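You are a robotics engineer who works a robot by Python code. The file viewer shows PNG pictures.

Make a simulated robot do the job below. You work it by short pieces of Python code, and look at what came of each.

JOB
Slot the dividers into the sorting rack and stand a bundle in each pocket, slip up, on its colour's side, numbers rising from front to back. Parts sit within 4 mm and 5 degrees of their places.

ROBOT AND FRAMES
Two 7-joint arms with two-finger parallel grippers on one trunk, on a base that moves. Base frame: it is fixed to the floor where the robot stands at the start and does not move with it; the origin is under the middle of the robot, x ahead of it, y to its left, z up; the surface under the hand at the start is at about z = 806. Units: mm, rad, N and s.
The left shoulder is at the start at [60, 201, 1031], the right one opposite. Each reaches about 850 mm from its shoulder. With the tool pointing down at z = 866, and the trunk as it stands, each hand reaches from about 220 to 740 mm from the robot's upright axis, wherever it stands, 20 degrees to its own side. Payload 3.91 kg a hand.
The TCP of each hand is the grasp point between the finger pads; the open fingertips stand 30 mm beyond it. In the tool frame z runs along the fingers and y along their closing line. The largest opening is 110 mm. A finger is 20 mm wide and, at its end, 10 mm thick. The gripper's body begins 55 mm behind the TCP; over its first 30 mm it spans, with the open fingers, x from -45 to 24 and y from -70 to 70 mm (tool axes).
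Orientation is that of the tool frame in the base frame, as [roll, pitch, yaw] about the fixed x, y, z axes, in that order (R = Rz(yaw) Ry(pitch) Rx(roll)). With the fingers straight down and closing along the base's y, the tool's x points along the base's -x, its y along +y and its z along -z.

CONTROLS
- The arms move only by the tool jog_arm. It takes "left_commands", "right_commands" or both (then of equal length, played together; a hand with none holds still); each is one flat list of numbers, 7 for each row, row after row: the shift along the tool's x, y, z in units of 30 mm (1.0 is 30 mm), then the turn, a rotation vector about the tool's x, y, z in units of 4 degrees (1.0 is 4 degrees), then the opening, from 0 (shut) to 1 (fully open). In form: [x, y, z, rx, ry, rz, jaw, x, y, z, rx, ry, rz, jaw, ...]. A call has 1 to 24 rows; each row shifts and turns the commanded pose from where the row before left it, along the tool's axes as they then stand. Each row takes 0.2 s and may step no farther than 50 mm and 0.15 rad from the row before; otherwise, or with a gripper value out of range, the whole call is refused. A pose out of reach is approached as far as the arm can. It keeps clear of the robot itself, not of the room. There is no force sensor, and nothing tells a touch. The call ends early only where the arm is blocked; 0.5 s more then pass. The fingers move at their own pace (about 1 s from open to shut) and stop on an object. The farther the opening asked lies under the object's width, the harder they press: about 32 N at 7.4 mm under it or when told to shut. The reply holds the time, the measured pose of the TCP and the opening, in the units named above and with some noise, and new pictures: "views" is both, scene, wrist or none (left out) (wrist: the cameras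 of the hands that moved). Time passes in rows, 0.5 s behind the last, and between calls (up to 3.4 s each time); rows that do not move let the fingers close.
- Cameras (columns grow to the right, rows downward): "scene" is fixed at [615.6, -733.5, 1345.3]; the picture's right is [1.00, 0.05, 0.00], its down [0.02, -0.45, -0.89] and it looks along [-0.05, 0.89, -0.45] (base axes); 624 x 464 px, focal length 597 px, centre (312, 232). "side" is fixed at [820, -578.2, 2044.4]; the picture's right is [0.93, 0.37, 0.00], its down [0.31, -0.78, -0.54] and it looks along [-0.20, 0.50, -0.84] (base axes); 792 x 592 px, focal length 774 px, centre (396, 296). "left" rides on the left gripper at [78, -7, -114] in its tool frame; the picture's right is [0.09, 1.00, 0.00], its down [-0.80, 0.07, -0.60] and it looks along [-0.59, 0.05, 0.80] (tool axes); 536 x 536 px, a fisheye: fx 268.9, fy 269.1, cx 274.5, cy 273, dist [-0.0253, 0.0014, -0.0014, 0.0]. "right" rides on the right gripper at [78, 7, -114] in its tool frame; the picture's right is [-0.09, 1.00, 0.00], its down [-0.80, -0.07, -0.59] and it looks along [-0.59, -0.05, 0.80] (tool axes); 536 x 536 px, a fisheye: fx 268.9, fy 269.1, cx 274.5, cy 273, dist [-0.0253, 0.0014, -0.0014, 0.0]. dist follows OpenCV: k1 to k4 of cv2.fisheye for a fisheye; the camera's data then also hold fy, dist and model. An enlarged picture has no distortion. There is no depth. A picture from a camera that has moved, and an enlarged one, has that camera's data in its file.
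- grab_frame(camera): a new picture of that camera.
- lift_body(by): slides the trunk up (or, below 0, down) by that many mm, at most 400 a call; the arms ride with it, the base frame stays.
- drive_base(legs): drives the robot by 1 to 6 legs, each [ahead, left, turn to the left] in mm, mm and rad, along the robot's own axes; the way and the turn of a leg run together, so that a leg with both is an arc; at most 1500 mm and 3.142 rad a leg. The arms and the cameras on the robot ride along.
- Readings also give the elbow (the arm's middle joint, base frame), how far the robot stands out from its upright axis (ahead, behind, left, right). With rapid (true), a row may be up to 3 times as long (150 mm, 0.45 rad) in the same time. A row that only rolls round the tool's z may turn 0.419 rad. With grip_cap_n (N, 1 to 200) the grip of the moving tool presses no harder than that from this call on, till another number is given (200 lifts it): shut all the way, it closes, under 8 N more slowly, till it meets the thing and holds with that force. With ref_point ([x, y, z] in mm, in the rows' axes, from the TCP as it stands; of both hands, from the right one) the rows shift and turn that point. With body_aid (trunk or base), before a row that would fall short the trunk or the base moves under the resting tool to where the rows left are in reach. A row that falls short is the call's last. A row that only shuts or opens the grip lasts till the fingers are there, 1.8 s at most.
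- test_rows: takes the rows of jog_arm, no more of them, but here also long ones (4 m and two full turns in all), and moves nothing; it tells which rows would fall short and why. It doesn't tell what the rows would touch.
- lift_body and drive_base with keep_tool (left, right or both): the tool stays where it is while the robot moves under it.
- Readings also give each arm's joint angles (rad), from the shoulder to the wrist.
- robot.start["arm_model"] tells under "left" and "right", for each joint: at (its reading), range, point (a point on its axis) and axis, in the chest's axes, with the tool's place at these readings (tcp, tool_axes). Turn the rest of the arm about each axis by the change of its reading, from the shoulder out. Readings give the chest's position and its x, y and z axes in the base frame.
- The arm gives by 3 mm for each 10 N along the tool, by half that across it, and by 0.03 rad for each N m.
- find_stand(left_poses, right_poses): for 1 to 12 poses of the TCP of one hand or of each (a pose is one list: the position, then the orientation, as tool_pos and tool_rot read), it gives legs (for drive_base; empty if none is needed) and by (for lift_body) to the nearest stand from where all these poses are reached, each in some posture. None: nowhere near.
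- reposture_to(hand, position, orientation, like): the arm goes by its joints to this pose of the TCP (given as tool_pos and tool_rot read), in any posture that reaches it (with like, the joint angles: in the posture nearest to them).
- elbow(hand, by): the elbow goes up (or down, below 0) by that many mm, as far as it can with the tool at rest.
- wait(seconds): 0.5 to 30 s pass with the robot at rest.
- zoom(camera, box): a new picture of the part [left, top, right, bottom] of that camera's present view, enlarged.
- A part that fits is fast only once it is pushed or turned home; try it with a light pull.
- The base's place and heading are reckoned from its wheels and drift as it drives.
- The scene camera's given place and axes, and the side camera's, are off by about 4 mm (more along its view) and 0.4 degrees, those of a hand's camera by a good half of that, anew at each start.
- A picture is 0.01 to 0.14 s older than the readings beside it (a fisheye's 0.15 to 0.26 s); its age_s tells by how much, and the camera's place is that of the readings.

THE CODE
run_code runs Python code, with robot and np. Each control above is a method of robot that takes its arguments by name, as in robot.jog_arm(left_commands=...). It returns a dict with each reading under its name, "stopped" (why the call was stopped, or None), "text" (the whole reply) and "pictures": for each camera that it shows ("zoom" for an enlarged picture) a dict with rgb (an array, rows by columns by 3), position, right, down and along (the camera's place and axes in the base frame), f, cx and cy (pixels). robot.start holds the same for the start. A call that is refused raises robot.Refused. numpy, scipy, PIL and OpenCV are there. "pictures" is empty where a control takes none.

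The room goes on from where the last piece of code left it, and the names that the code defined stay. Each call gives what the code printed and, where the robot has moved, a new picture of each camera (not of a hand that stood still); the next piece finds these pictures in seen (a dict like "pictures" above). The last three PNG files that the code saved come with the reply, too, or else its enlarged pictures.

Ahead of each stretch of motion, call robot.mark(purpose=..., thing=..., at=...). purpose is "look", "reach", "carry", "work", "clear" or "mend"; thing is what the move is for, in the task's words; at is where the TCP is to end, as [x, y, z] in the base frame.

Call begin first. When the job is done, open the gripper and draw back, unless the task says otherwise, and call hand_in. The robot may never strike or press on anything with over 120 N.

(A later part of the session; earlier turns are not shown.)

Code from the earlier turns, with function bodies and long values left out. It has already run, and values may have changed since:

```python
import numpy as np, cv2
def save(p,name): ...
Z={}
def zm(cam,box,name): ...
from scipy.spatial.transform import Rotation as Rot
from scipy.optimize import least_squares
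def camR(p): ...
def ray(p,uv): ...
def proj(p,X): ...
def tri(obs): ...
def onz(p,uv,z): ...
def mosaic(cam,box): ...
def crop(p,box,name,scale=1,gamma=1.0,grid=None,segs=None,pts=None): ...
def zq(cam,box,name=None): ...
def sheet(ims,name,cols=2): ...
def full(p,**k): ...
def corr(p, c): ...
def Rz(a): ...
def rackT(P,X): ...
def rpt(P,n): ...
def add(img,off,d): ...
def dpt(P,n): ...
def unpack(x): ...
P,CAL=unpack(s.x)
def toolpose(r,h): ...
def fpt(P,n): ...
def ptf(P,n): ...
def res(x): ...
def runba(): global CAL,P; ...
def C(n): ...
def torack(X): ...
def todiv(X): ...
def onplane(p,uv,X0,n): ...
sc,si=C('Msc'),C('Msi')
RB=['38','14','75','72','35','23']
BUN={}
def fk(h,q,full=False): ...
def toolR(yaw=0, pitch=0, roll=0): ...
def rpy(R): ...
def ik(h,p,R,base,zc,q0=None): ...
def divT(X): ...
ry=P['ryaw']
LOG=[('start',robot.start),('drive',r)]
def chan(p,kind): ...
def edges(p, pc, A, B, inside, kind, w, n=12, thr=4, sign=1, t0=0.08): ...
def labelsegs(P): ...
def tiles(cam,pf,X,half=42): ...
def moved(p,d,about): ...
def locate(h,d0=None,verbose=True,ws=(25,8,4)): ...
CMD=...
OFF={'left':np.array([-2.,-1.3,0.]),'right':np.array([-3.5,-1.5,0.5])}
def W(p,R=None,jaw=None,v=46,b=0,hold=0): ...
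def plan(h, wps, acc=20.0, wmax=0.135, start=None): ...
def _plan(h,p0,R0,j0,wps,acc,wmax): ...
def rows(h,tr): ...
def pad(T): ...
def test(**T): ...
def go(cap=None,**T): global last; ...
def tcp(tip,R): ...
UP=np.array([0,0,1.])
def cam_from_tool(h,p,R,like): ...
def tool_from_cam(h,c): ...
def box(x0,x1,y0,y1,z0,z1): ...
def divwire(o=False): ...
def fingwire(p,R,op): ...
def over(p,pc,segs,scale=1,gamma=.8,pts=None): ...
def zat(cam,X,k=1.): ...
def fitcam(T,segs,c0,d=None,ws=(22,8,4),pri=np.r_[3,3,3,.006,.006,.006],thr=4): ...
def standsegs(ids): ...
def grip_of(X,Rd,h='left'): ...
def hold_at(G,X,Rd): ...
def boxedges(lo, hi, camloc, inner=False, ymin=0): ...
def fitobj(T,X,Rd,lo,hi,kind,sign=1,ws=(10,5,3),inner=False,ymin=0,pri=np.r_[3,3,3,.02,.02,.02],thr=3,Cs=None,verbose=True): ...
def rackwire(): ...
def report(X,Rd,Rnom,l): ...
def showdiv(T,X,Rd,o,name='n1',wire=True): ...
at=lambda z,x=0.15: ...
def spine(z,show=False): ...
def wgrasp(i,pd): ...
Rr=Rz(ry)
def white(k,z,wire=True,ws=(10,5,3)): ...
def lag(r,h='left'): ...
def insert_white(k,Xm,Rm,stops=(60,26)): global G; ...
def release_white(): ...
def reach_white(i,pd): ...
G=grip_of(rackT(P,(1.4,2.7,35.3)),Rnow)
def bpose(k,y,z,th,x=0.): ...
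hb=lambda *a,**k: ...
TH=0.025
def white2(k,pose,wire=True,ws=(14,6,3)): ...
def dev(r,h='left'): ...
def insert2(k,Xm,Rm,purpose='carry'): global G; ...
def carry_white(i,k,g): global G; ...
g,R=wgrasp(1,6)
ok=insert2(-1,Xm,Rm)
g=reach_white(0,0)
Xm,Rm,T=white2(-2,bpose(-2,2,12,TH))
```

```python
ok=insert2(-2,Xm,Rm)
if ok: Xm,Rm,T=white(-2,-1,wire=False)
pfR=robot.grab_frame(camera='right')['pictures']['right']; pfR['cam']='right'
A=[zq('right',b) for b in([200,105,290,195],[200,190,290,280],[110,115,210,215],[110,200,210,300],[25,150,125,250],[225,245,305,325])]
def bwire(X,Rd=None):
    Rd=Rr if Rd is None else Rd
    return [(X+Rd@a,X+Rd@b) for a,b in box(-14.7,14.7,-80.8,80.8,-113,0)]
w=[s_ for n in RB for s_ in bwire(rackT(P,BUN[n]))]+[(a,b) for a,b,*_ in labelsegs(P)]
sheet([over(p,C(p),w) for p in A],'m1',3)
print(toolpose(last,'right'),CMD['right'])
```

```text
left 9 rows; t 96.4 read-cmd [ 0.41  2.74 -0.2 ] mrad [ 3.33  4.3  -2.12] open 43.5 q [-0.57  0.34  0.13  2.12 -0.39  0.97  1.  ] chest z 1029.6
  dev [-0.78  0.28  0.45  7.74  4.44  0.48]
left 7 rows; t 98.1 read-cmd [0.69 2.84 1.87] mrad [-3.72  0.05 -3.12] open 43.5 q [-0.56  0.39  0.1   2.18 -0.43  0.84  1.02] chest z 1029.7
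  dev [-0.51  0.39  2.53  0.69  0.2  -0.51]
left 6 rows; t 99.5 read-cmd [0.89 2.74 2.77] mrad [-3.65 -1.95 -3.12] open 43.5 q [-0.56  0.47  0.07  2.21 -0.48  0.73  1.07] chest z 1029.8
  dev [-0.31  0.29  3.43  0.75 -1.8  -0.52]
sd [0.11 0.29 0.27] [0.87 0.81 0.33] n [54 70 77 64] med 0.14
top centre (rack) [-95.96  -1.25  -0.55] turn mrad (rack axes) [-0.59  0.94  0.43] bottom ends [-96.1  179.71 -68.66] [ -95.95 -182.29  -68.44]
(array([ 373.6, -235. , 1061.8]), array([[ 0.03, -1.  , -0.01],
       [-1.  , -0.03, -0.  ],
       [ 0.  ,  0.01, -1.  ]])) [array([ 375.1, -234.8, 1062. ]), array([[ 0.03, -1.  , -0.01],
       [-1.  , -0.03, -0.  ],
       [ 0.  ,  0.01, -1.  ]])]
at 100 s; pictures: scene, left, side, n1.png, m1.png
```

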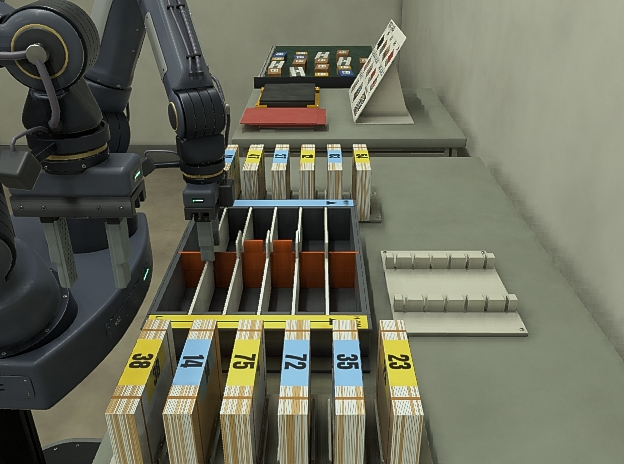

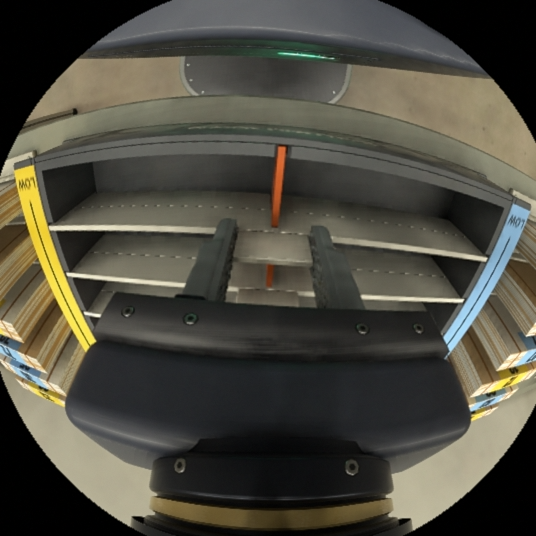

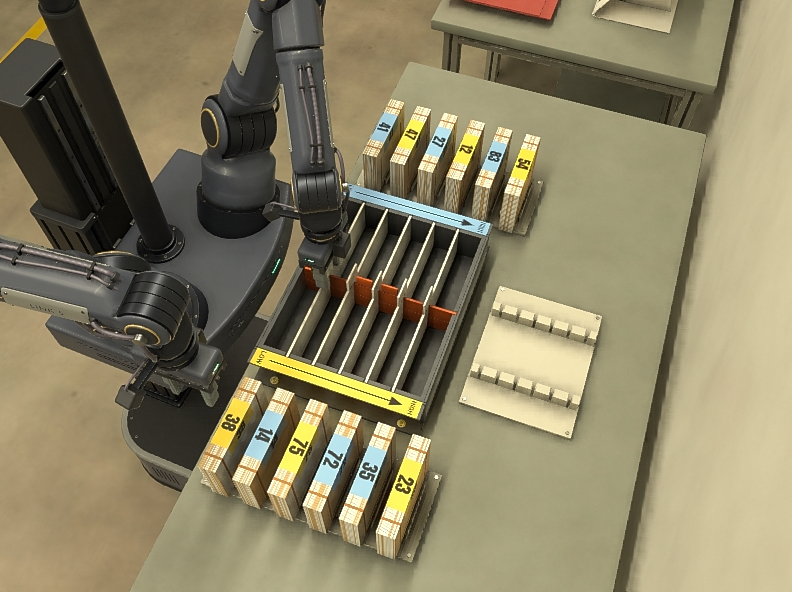

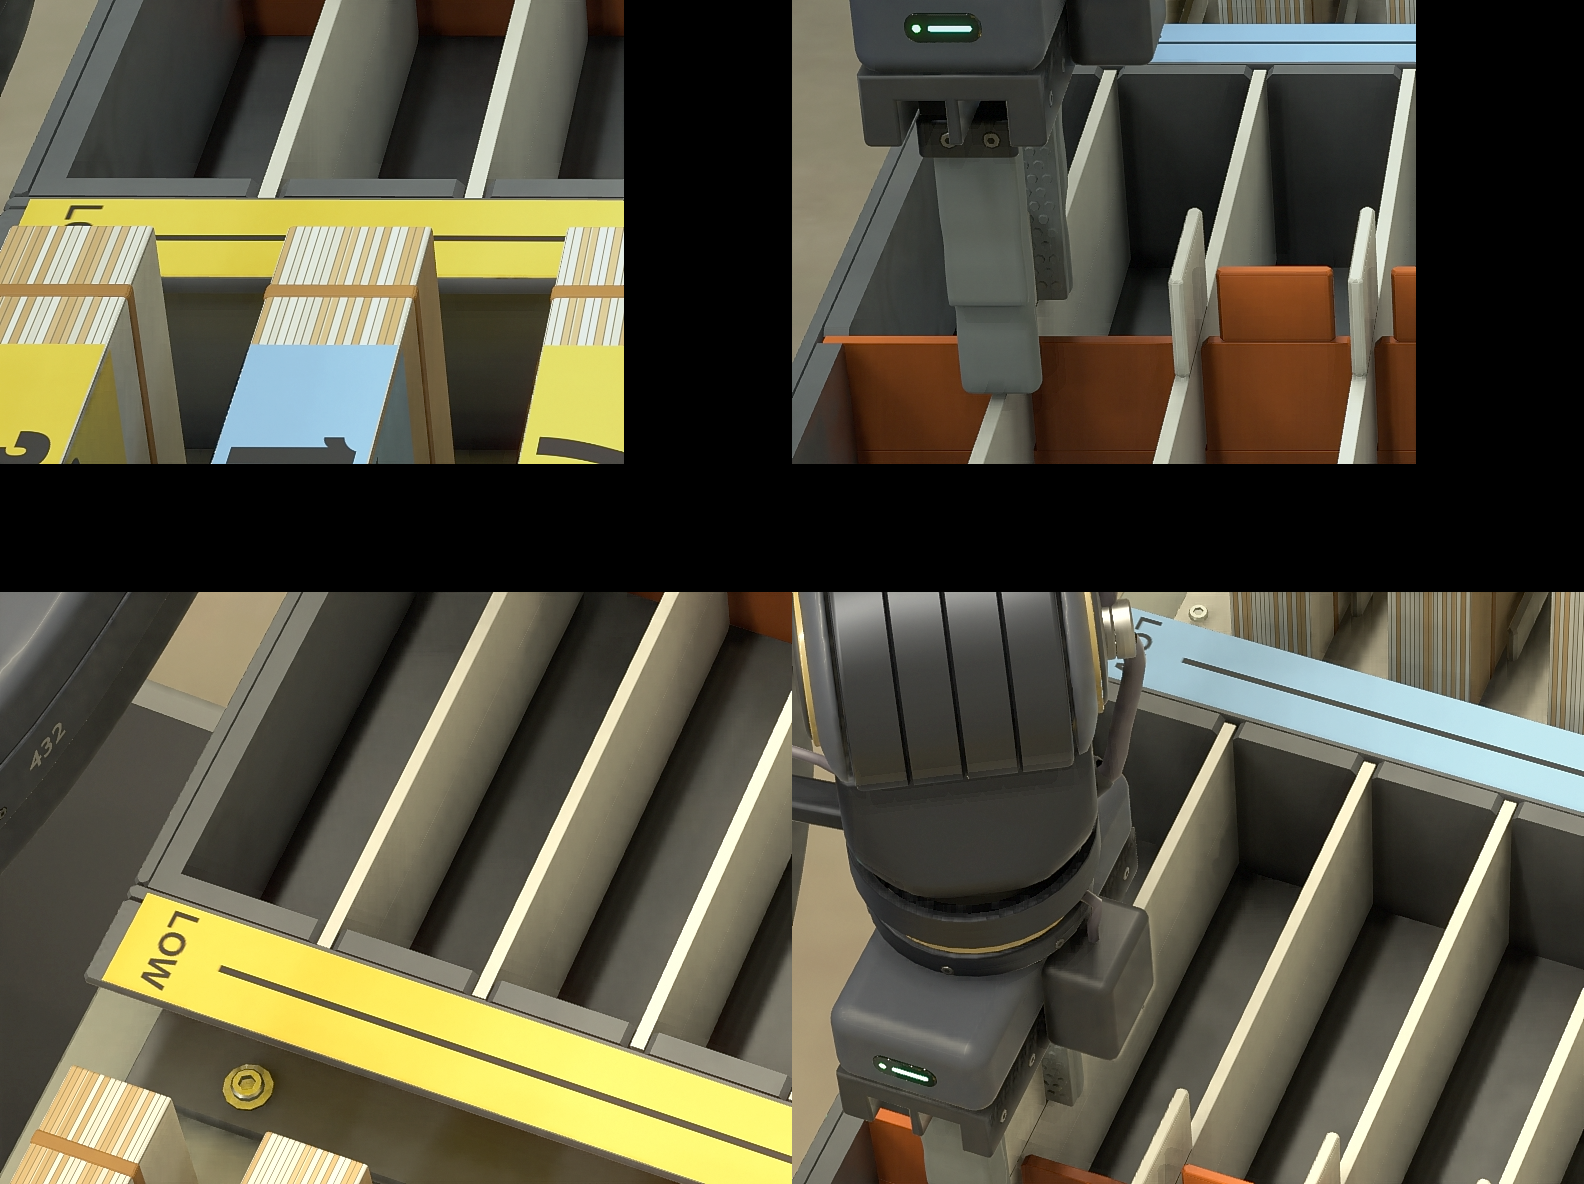

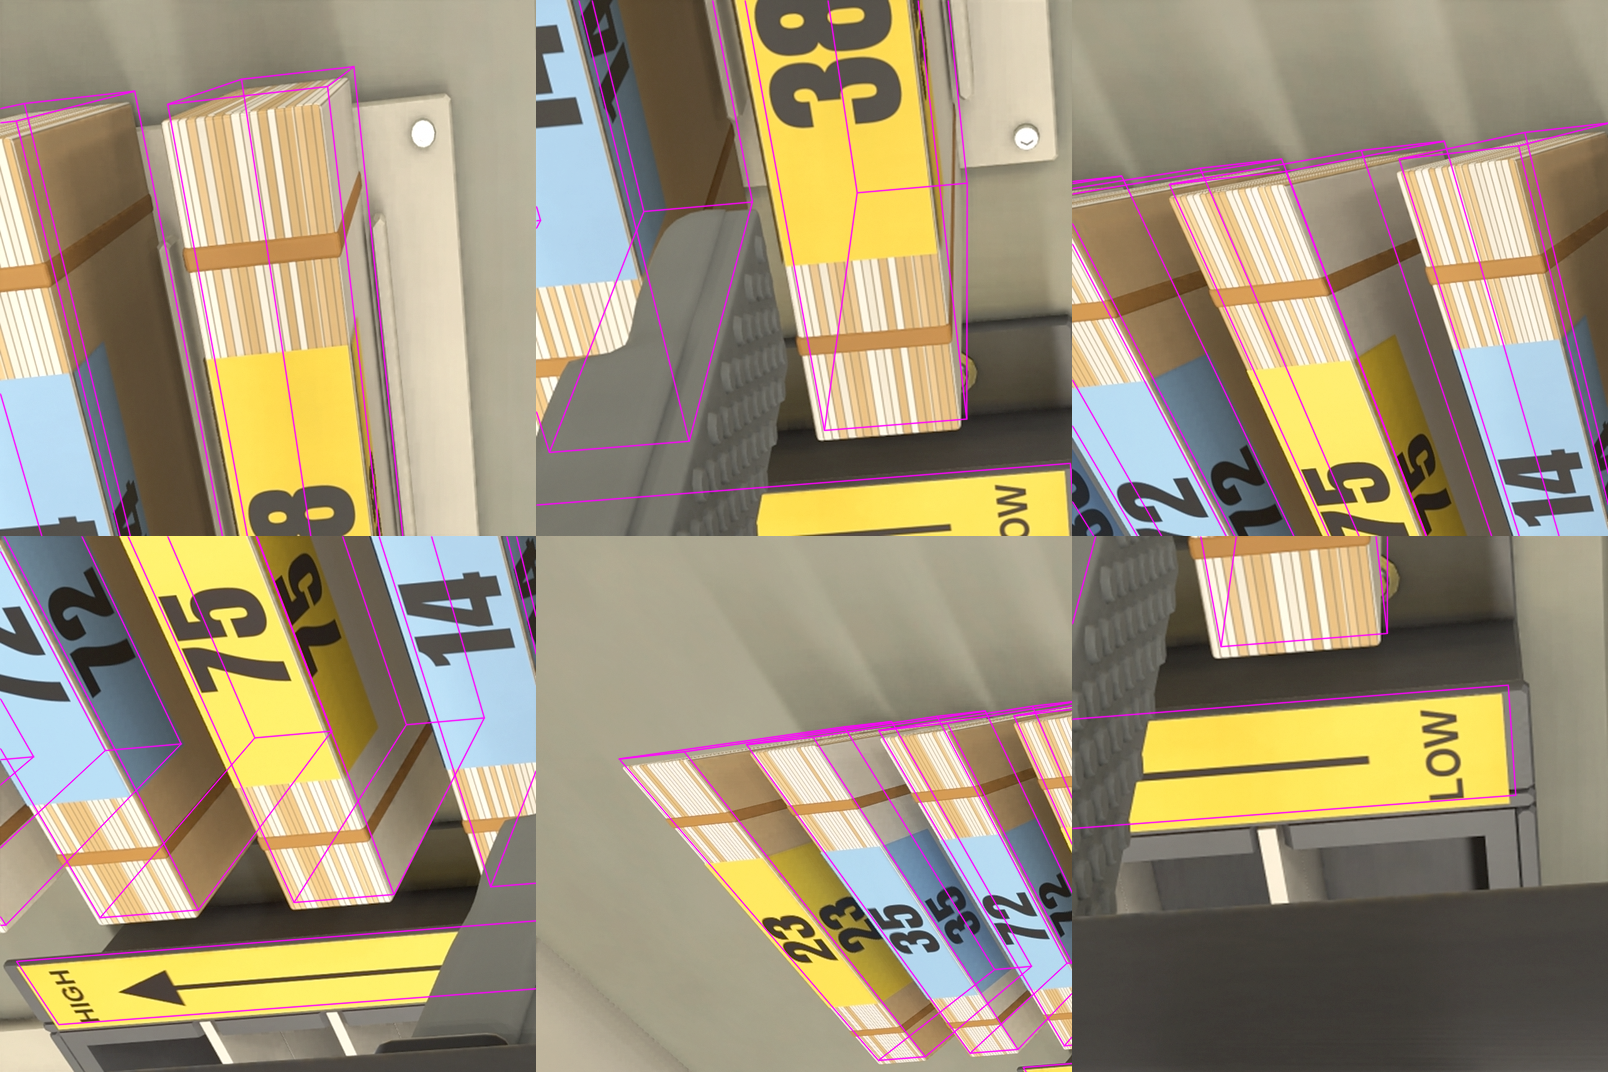

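```python
bc=lambda n,sx,sy:rackT(P,BUN[n]+[14.65*sx,80.7*sy,0])
obs=[(0,(163,120),bc('38',1,-1)),(0,(322,103),bc('38',-1,-1)),(1,(817,440),bc('38',1,1)),(1,(961,428),bc('38',-1,1)),(2,(1169,197),bc('75',1,-1)),(2,(1285,184),bc('75',-1,-1)),(2,(1396,171),bc('14',1,-1)),(2,(1516,159),bc('14',-1,-1)),
(3,(290,910),bc('75',1,1)),(3,(394,901),bc('75',-1,1)),(3,(100,924),bc('72',1,1)),(3,(198,916),bc('72',-1,1)),(3,(14,965),rpt(P,'yho')),(3,(55,1029),rpt(P,'yhi')),(5,(1502,694),rpt(P,'ylo')),(5,(1509,803),rpt(P,'yli'))]
c0=np.array(C(pfR)['position'])
f=lambda d:np.r_[np.concatenate([proj(moved(C(A[k]),d,c0),X)-np.subtract(u,(536*(k%3),536*(k//3))) for k,u,X in obs]),d/np.r_[4,4,4,.005,.005,.005]]
s=least_squares(f,np.zeros(6),x_scale=np.r_[1,1,1,.003,.003,.003]); print(s.x[:3],s.x[3:]*1e3,s.fun[:-6].std())
pt,Rt=tool_from_cam('right',moved(C(pfR),s.x,c0))
rd=[toolpose(l[1],'right') for l in LOG[2:]]
pm=np.mean([a for a,b in rd],0); Rmn=Rot.from_matrix([b for a,b in rd]).mean().as_matrix()
print('true',pt,'mean reading',pm,'rot true-read',1e3*Rot.from_matrix(Rt@Rmn.T).as_rotvec())
for u in [(252,157),(351,190),(215,461),(111,426)]: print(torack(onz(si,np.add(u,(1150,2230)),P['rz']+45.6))-BUN['38'])
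ee=np.array([np.r_[toolpose(l[1],'left')[0]-l[2]['left'][0],1e3*Rot.from_matrix(toolpose(l[1],'left')[1]@l[2]['left'][1].T).as_rotvec()] for l in LOG[3:]]); print('left read-cmd median',np.median(ee,0))
B=[zat(c,pt+15*Rt[:,2]) for c in('scene','side')]
sheet([over(p,C(p),fingwire(pt,Rt,44)) for p in B],'m2',2)
```

```text
[-0.93 -2.82 -0.09] [1.58 1.28 0.9 ] 1.0868806441310852
true [ 373.44 -237.14 1062.1 ] mean reading [ 374.37 -234.87 1061.45] rot true-read [ 2.8   1.27 -0.64]
[-15.    40.2    0.15]
[13.85 40.58  0.15]
[ 14.47 -39.63   0.15]
[-14.86 -40.27   0.15]
left read-cmd median [ 1.95  1.56  0.28 -2.92  0.09 -1.05]
at 100 s; pictures: m2.png
```

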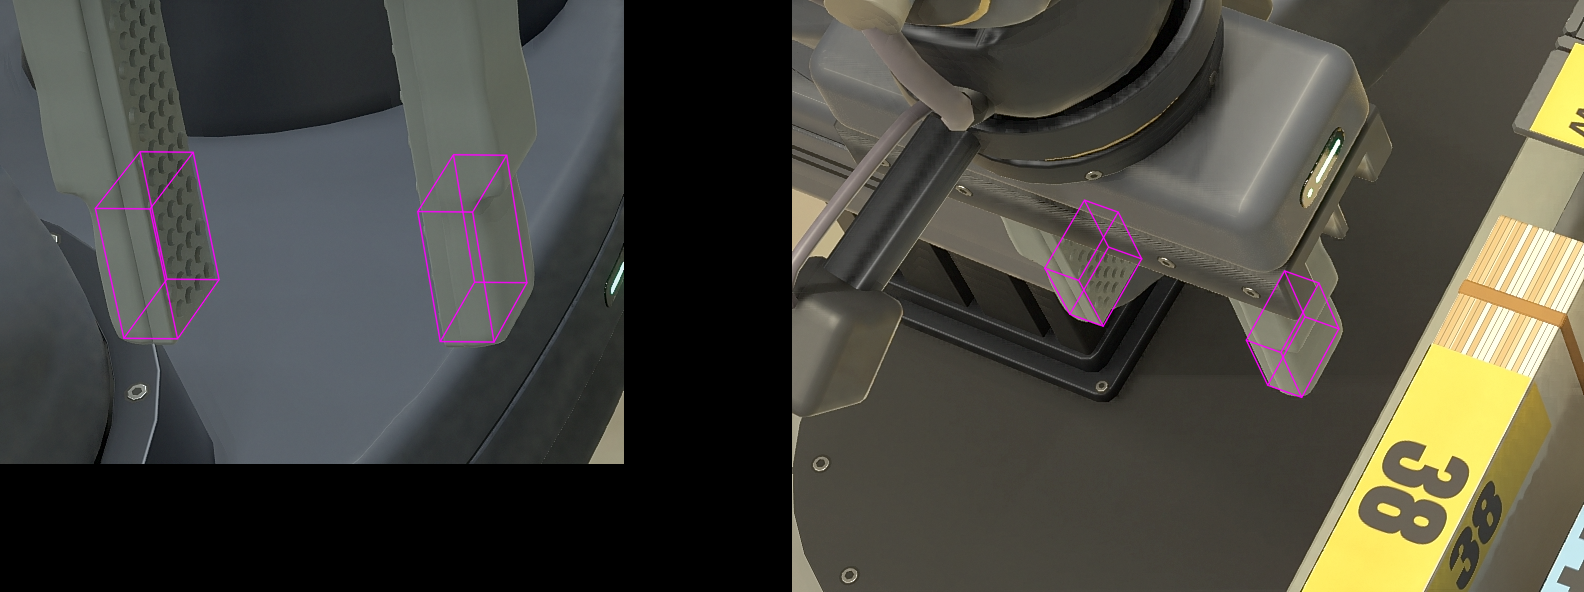

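```python
CMD['right']=[pm+[-1,-2.2,0],Rot.from_rotvec([.0014,.0006,-.0003]).as_matrix()@Rmn]; OFF['right']=np.zeros(3)
RB_={'left':toolR(ry-np.pi/2),'right':toolR(ry+np.pi/2)}
BLUE=['14','27','35','41','72','83']; YEL=['12','23','38','47','54','75']; PX=[-120.5,-72,-24,24,72,120.5]
POCK={**{n:np.array([PX[i],88.2]) for i,n in enumerate(BLUE)},**{n:np.array([PX[i],-88.2]) for i,n in enumerate(YEL)}}
name=lambda n:('blue' if n in BLUE else 'yellow')+' bundle '+n
DEP=22
def bgrasp(h,n): return tcp(rackT(P,BUN[n]-[0,0,DEP]),RB_[h])
def reach_bundle(h,n,rise=52,first=None):
    g=bgrasp(h,n); p0=CMD[h][0].copy()
    wp=([W(p0+rise*UP,b=24,v=30)] if rise else [])+[W(g+52*UP,RB_[h],44,b=24),W(g,v=20)]
    tl=plan(h,wp); test(**{h:tl})
    robot.mark(purpose='reach',thing=name(n),at=g.tolist())
    return go(**{h:tl})
release_white()
r=reach_bundle('left','41',rise=85)
pf=robot.grab_frame(camera='left')['pictures']['left']; pf['cam']='left'
A=[zq('left',[200,150,350,300])]+[zat(c,CMD['left'][0]-20*UP) for c in('scene','side')]
sheet([full(p) for p in A],'m1',3)
```

```text
left 3 rows; t 100.6 read-cmd [1.49 2.44 0.57] mrad [-3.65 -1.95 -3.12] open 57.5 q [-0.56  0.47  0.07  2.21 -0.48  0.73  1.07] chest z 1029.6
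20 rows: every row is in reach
left 20 rows; t 105.7 read-cmd [2.73 0.75 0.03] mrad [-4.08  2.46 -0.3 ] open 44.5 q [-0.   -0.02 -0.6   2.19 -0.41  0.81 -1.87] chest z 1030.3
at 106 s; pictures: scene, left, side
```

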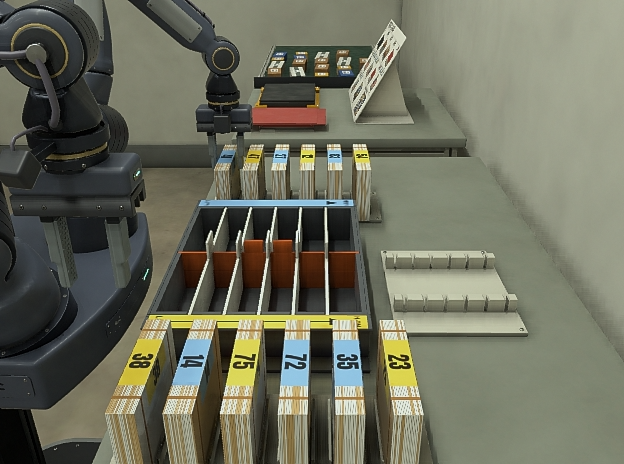

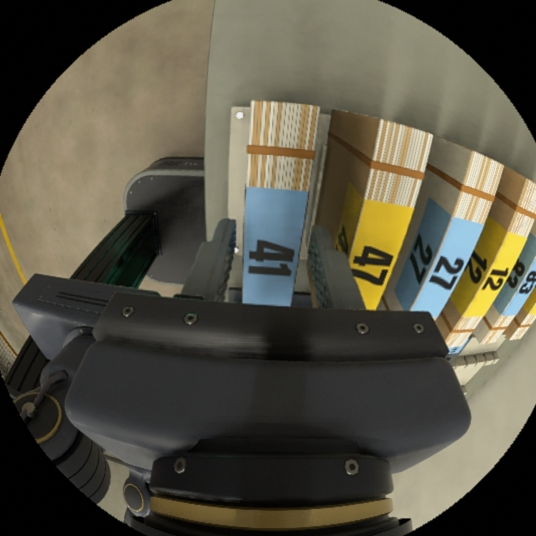

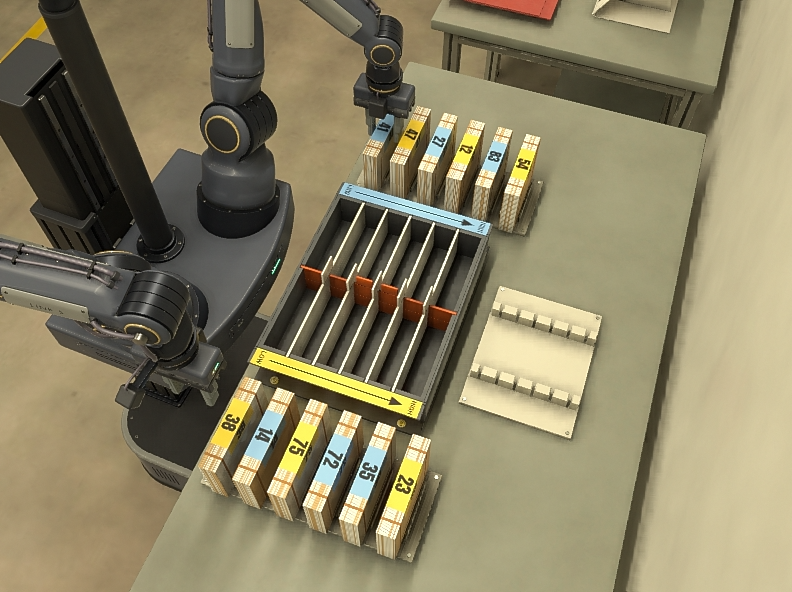

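```python
def bundle_at(n,z,d=(0,0)): return rackT(P,np.r_[POCK[n]+d,z])
def carry_bundle(h,n,zend=120,vend=20):
    global G
    g=CMD[h][0].copy(); G=grip_of(rackT(P,BUN[n]),Rr,h)
    pe,Re=hold_at(G,bundle_at(n,zend),Rr); pt_,_=hold_at(G,bundle_at(n,180),Rr)
    tl=plan(h,[W(g,hold=[32,22,22]),W(g+20*UP,v=20),W(g+135*UP,b=50),W(pt_,Re,b=42),W(pe,v=vend)]); test(**{h:tl})
    robot.mark(purpose='carry',thing=name(n),at=hold_at(G,bundle_at(n,43),Rr)[0].tolist())
    return go(**{h:tl})
def slipsegs(camloc):
    L=[]; hx,hy=14.6,40.2
    for sy in(1,-1):
        L.append((np.array([-hx,sy*hy,0]),np.array([hx,sy*hy,0]),np.array([0,-sy,0.]),8))
    for sx in(1,-1):
        if sx*camloc[0]<hx:
            for sy in(1,-1): L.append((np.array([sx*hx,sy*12,0]),np.array([sx*hx,sy*hy,0]),np.array([-sx,0,0.]),7))
    return L
r=carry_bundle('left','41')
X0=bundle_at('41',120)
T=[zat(c,X0-55*UP,1.0) for c in('scene','side')]+[zat('scene',X0+[0,-40,0]),zq('left',[215,85,350,220])]
sheet([over(p,C(p),bwire(X0)) for p in T[:3]]+[full(T[3])],'n1',2)
```

```text
17 rows: every row is in reach
left 17 rows; t 110.8 read-cmd [ 3.24  1.69 -2.09] mrad [-3.15  4.49 -0.31] open 29.5 q [-0.34  0.34 -0.04  1.82 -0.35  1.12 -1.05] chest z 1030.3
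at 111 s; pictures: scene, left, side, n1.png
```

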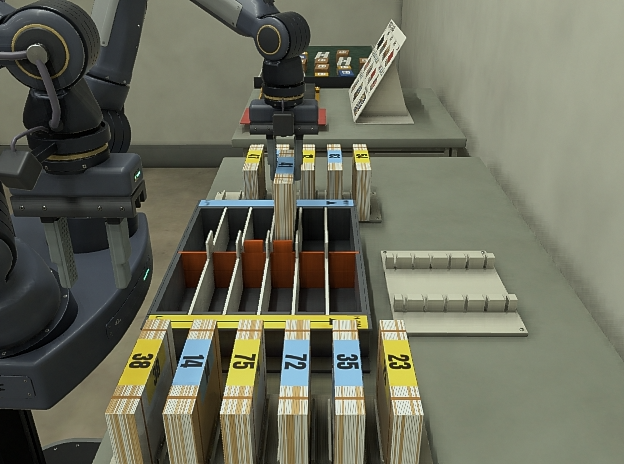

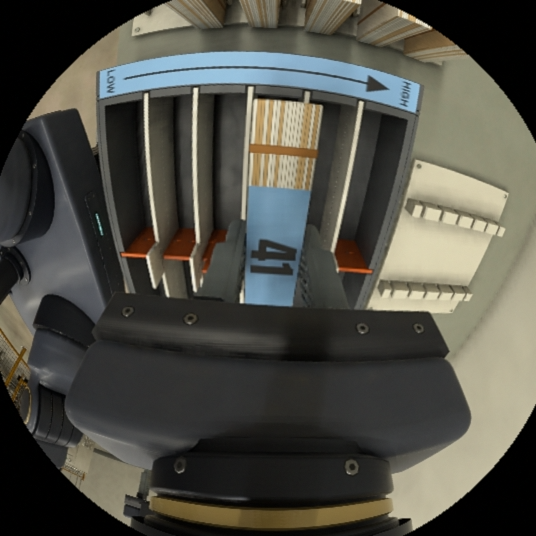

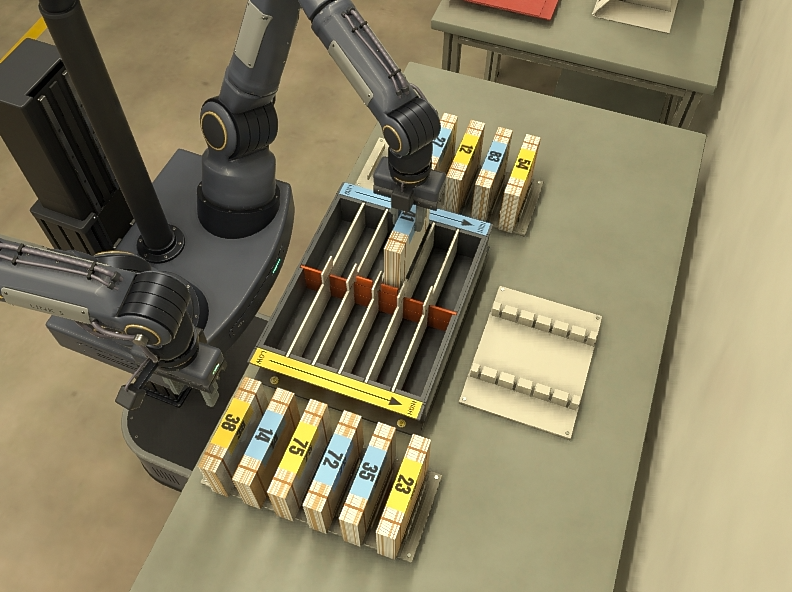

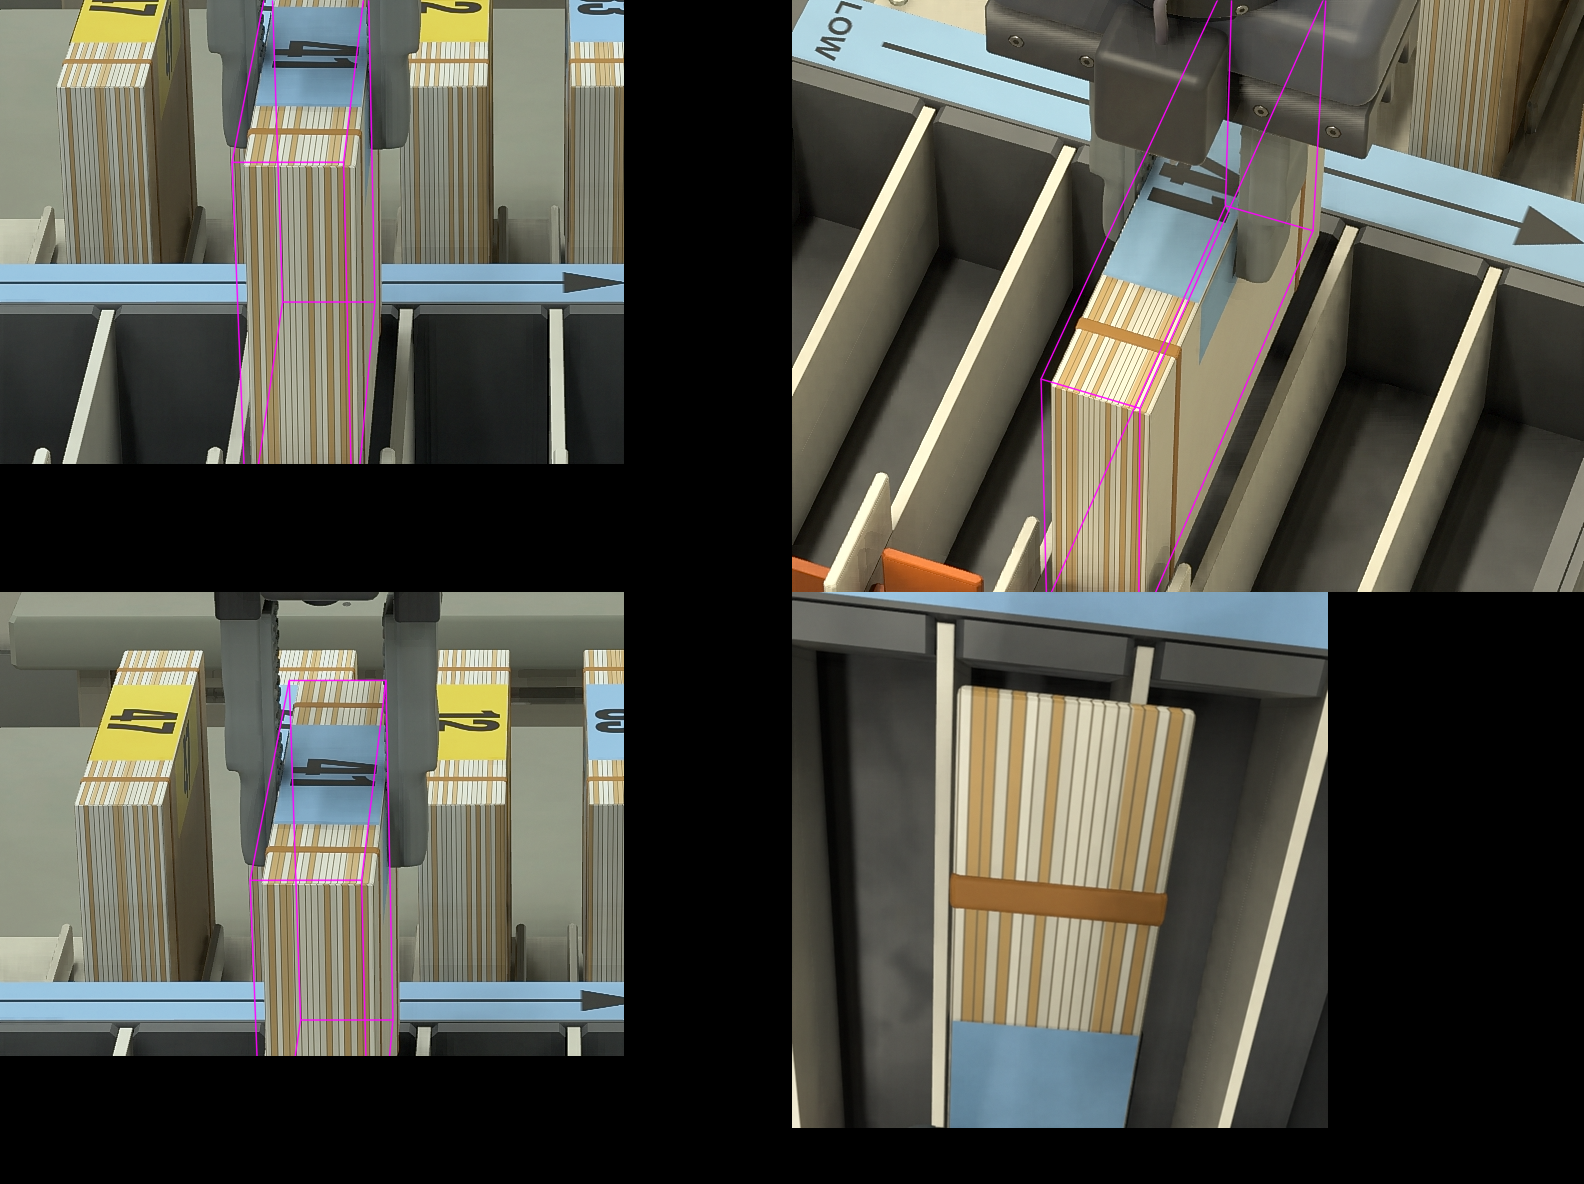

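```python
REF={'scene':Z['Msc'],'side':Z['Msi']}
def samp(img,uv):
    return cv2.remap(img,(uv[...,0]-.5).astype(np.float32),(uv[...,1]-.5).astype(np.float32),cv2.INTER_LINEAR,borderMode=cv2.BORDER_REPLICATE).astype(np.float32)
def patch(y0,y1,end=False):
    xs=np.arange(-13.5,13.6,.5); pts=[[x,y,0] for x in xs for y in np.arange(y0,y1,1.2)]
    if end: pts+=[[x,-80.8,z] for x in xs for z in np.arange(-.5,-8,-1.)]
    return np.array(pts)
PATCH={'near':patch(-80,-30,True),'far':patch(36,80)}
def match(n,p,X,Rd,key,w=24):
    Y=PATCH[key]; ref=REF[p['cam']]; pc=C(p)
    t=samp(cv2.GaussianBlur(ref['rgb'],(0,0),1.0) if '_bl' not in ref else ref['_bl'],proj(C(ref),rackT(P,BUN[n])+Y@Rr.T)[None])[0]
    t=t-t.mean(0); t/=np.linalg.norm(t); uv=proj(pc,X+Y@Rd.T); im=cv2.GaussianBlur(p['rgb'],(0,0),1.0)
    H,W_=im.shape[:2]
    if uv[:,0].min()<5 or uv[:,1].min()<0 or uv[:,0].max()>W_-5 or uv[:,1].max()>H: return None
    def score(sh):
        c=samp(im,uv[None]+sh[:,None,:]); c-=c.mean(1,keepdims=True)
        return (c*t).sum((1,2))/np.sqrt((c*c).sum((1,2))+1e-6)
    g=np.array([[a,b] for a in np.arange(-w,w+1,1.5) for b in np.arange(-w,w+1,2)],float); s_=score(g); b=g[s_.argmax()]
    g=b+np.array([[a,c] for a in np.arange(-1.5,1.6,.25) for c in np.arange(-2,2.1,.25)]); s_=score(g); b=g[s_.argmax()]
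    return Y.mean(0),proj(pc,X+Rd@Y.mean(0))+b,s_.max()
for ref in REF.values(): ref['_bl']=cv2.GaussianBlur(ref['rgb'],(0,0),1.0)
def measure(n,X0,zsd=2.,show=None,w=24,thr=.66):
    T=[zat(c,X0) for c in('scene','side')]; M=[]; sc_=[]
    for p in T:
        for key in PATCH:
            m=match(n,p,X0,Rr,key,w); sc_.append(0 if m is None else round(float(m[2]),2))
            if m is not None and m[2]>thr: M.append((C(p),m[0],m[1]))
    if not M: print(n,'no match',sc_); return None
    pose=lambda d:(X0+Rr@d[:3],Rr@Rot.from_rotvec([d[4],0,d[3]]).as_matrix())
    def f(d):
        X,Rd=pose(d); return np.r_[np.concatenate([(proj(c,X+Rd@y)-u)/.6 for c,y,u in M]),d/np.r_[4,3,zsd,.01,.004]]
    s=least_squares(f,np.zeros(5),x_scale=[1,1,1,.01,.01]); sd=np.sqrt(np.diag(np.linalg.inv(s.jac.T@s.jac)))
    X,Rd=pose(s.x); print(n,'off pocket',torack(X)[:2]-POCK[n],'top z %.1f'%torack(X)[2],'yaw,roll mrad',s.x[3:]*1e3,'sd',sd[:3],'scores',sc_,'res %.1f'%np.abs(s.fun[:-5]).max())
    if show: sheet([over(p,C(p),[(a,b) for a,b in bwire(X,Rd) if min(a[2],b[2])>X[2]-10]) for p in T],show,2)
    return X,Rd
Xm,Rm=measure('41',X0,show='n1')
```

```text
41 off pocket [ 3.37 -0.62] top z 119.3 yaw,roll mrad [0.03 2.14] sd [0.11 0.32 0.2 ] scores [0.92, 0.82, 0.93, 0.1] res 0.4
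at 111 s; pictures: n1.png
```

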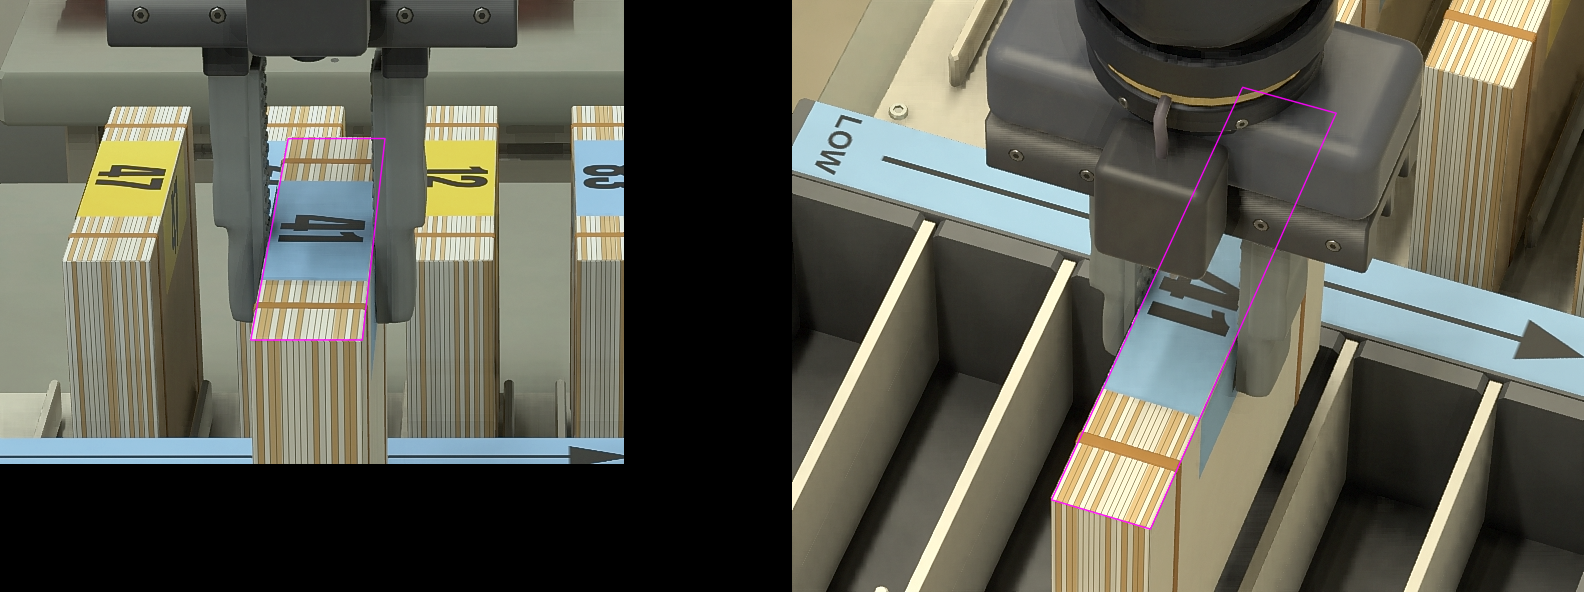

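```python
def lower_bundle(h,n,Xm,Rm,zf=42.,bias=(0,0)):
    global G
    G=grip_of(Xm,Rm,h); at=lambda z:hold_at(G,bundle_at(n,z,bias),Rr)
    robot.mark(purpose='carry',thing=name(n),at=at(zf)[0].tolist())
    return go(**{h:plan(h,[W(*at(85),v=22),W(*at(50),v=22),W(*at(zf),v=7)],acc=12)})
r=lower_bundle('left','41',Xm,Rm,bias=(0.4,0))
Xm,Rm=measure('41',bundle_at('41',43),show='n1')
```

```text
left 6 rows; t 112.3 read-cmd [2.33 0.84 0.96] mrad [-0.95  2.56 -0.27] open 29.5 q [-0.3   0.46 -0.07  1.94 -0.4   0.87 -1.02] chest z 1030.4
41 off pocket [-1.61 -0.05] top z 44.0 yaw,roll mrad [-0.46  1.22] sd [0.12 0.34 0.23] scores [0.92, 0.77, 0.92, 0.1] res 0.8
at 112 s; pictures: scene, left, side, n1.png
```

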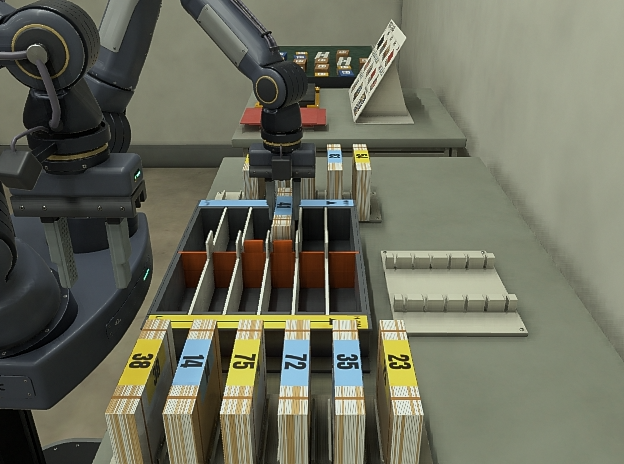

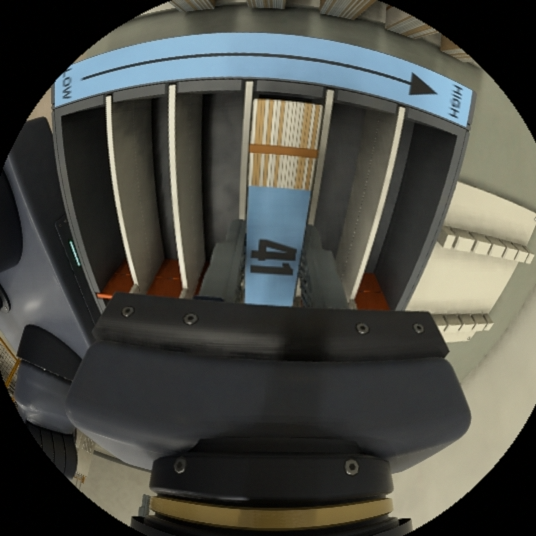

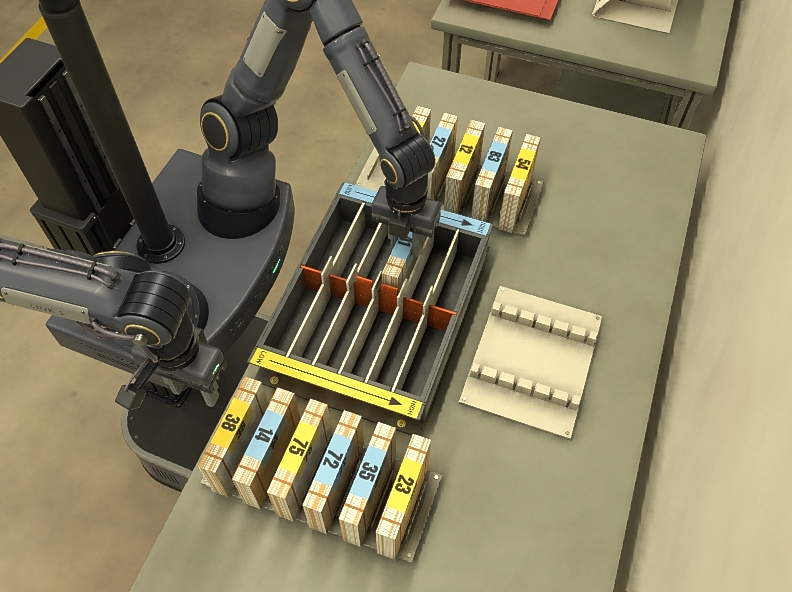

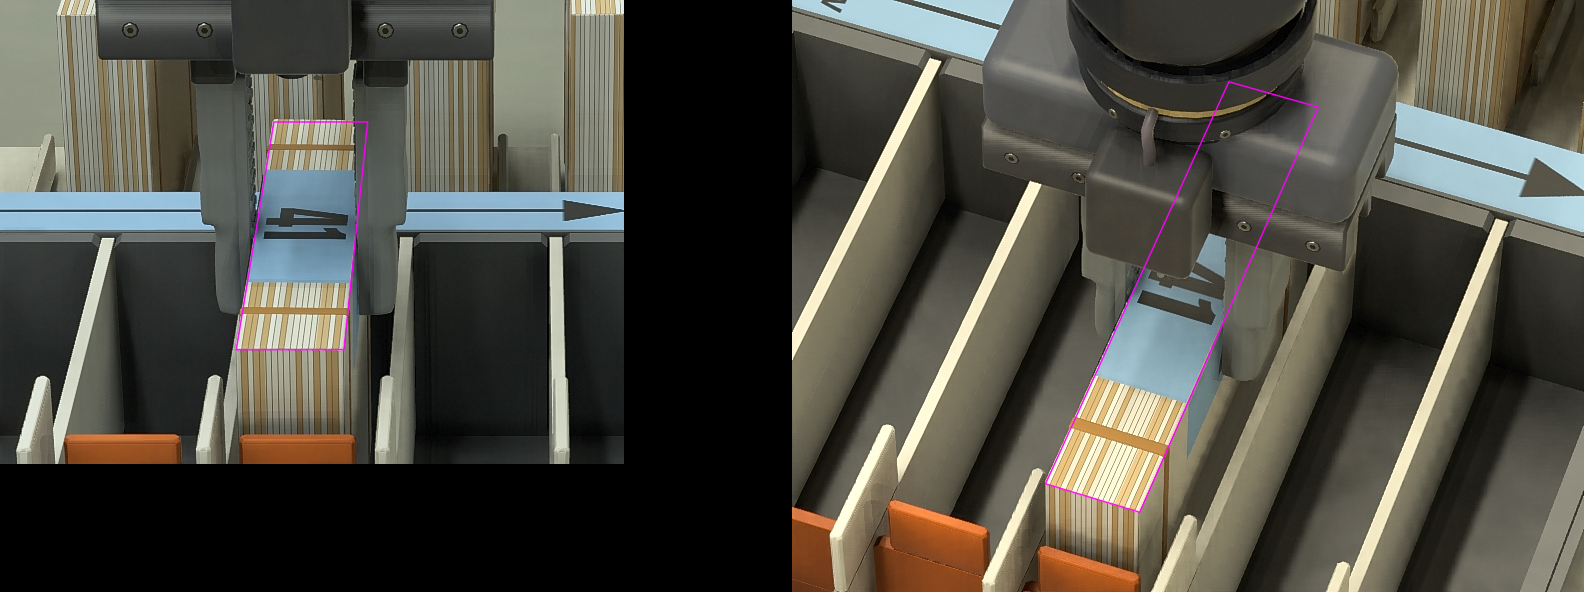

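```python
def release_bundle(h,n):
    p0=CMD[h][0]+OFF[h]
    robot.mark(purpose='clear',thing=name(n),at=p0.tolist())
    return go(**{h:plan(h,[W(p0,hold=[37,37])])})
def bgrasp(h,n): return tcp(rackT(P,BUN[n]-[0,0,DEP]),RB_[h])
def reach_bundle(h,n,rise=52):
    g=bgrasp(h,n); p0=CMD[h][0]+OFF[h]
    wp=([W(p0+rise*UP,b=24,v=30)] if rise else [])+[W(g+52*UP,RB_[h],44,b=24),W(g,v=20)]
    tl=plan(h,wp); test(**{h:tl})
    robot.mark(purpose='reach',thing=name(n),at=g.tolist())
    r=go(**{h:tl}); assert not r['stopped'] and abs(dev(r,h)[2])<3.5 and np.abs(dev(r,h)[:2]).max()<5.5
    return r
def carry_bundle(h,n,zend=54):
    global G
    g=CMD[h][0]+OFF[h]; X=rackT(P,BUN[n]); G=(Rr.T@(g-X),Rr.T@CMD[h][1])
    at=lambda z:hold_at(G,bundle_at(n,z),Rr)
    tl=plan(h,[W(g,hold=[32,22,22]),W(g+20*UP,v=20),W(g+135*UP,b=50),W(*at(182),b=42),W(*at(108),v=22),W(*at(zend),v=24)]); test(**{h:tl})
    robot.mark(purpose='carry',thing=name(n),at=at(43)[0].tolist())
    return go(**{h:tl})
release_bundle('left','41')
OFF['left']=np.array([1.2,0,0.])
reach_bundle('left','83')
measure('41',bundle_at('41',44),show='m1')
r=carry_bundle('left','83')
Xm,Rm=measure('83',bundle_at('83',54),show='n1')
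```

```text
left 2 rows; t 113.2 read-cmd [ 2.83  1.74 -1.64] mrad [-0.95  2.56 -0.27] open 36.6 q [-0.3   0.46 -0.07  1.94 -0.41  0.87 -1.02] chest z 1030.3
12 rows: every row is in reach
left 12 rows; t 116.8 read-cmd [ 4.58 -0.77 -0.6 ] mrad [-3.08  2.5  -2.3 ] open 43.7 q [ 0.23  0.55 -0.15  1.44 -0.29  1.05 -1.76] chest z 1030.5
41 off pocket [-2.79 -0.03] top z 43.4 yaw,roll mrad [-0.39 -0.42] sd [0.1  0.26 0.22] scores [0.98, 0.99, 0.98, 1.0] res 0.8
19 rows: every row is in reach
left 19 rows; t 122.0 read-cmd [ 1.09  0.55 -0.49] mrad [-3.14  4.5  -2.31] open 29.8 q [-0.23  0.65 -0.05  1.55 -0.36  1.04 -1.15] chest z 1031.5
83 off pocket [-1.54  0.48] top z 55.8 yaw,roll mrad [-1.28  0.5 ] sd [0.11 0.33 0.22] scores [0.91, 0.93, 0.92, 0.15] res 0.5
at 122 s; pictures: scene, left, side, m1.png, n1.png
```

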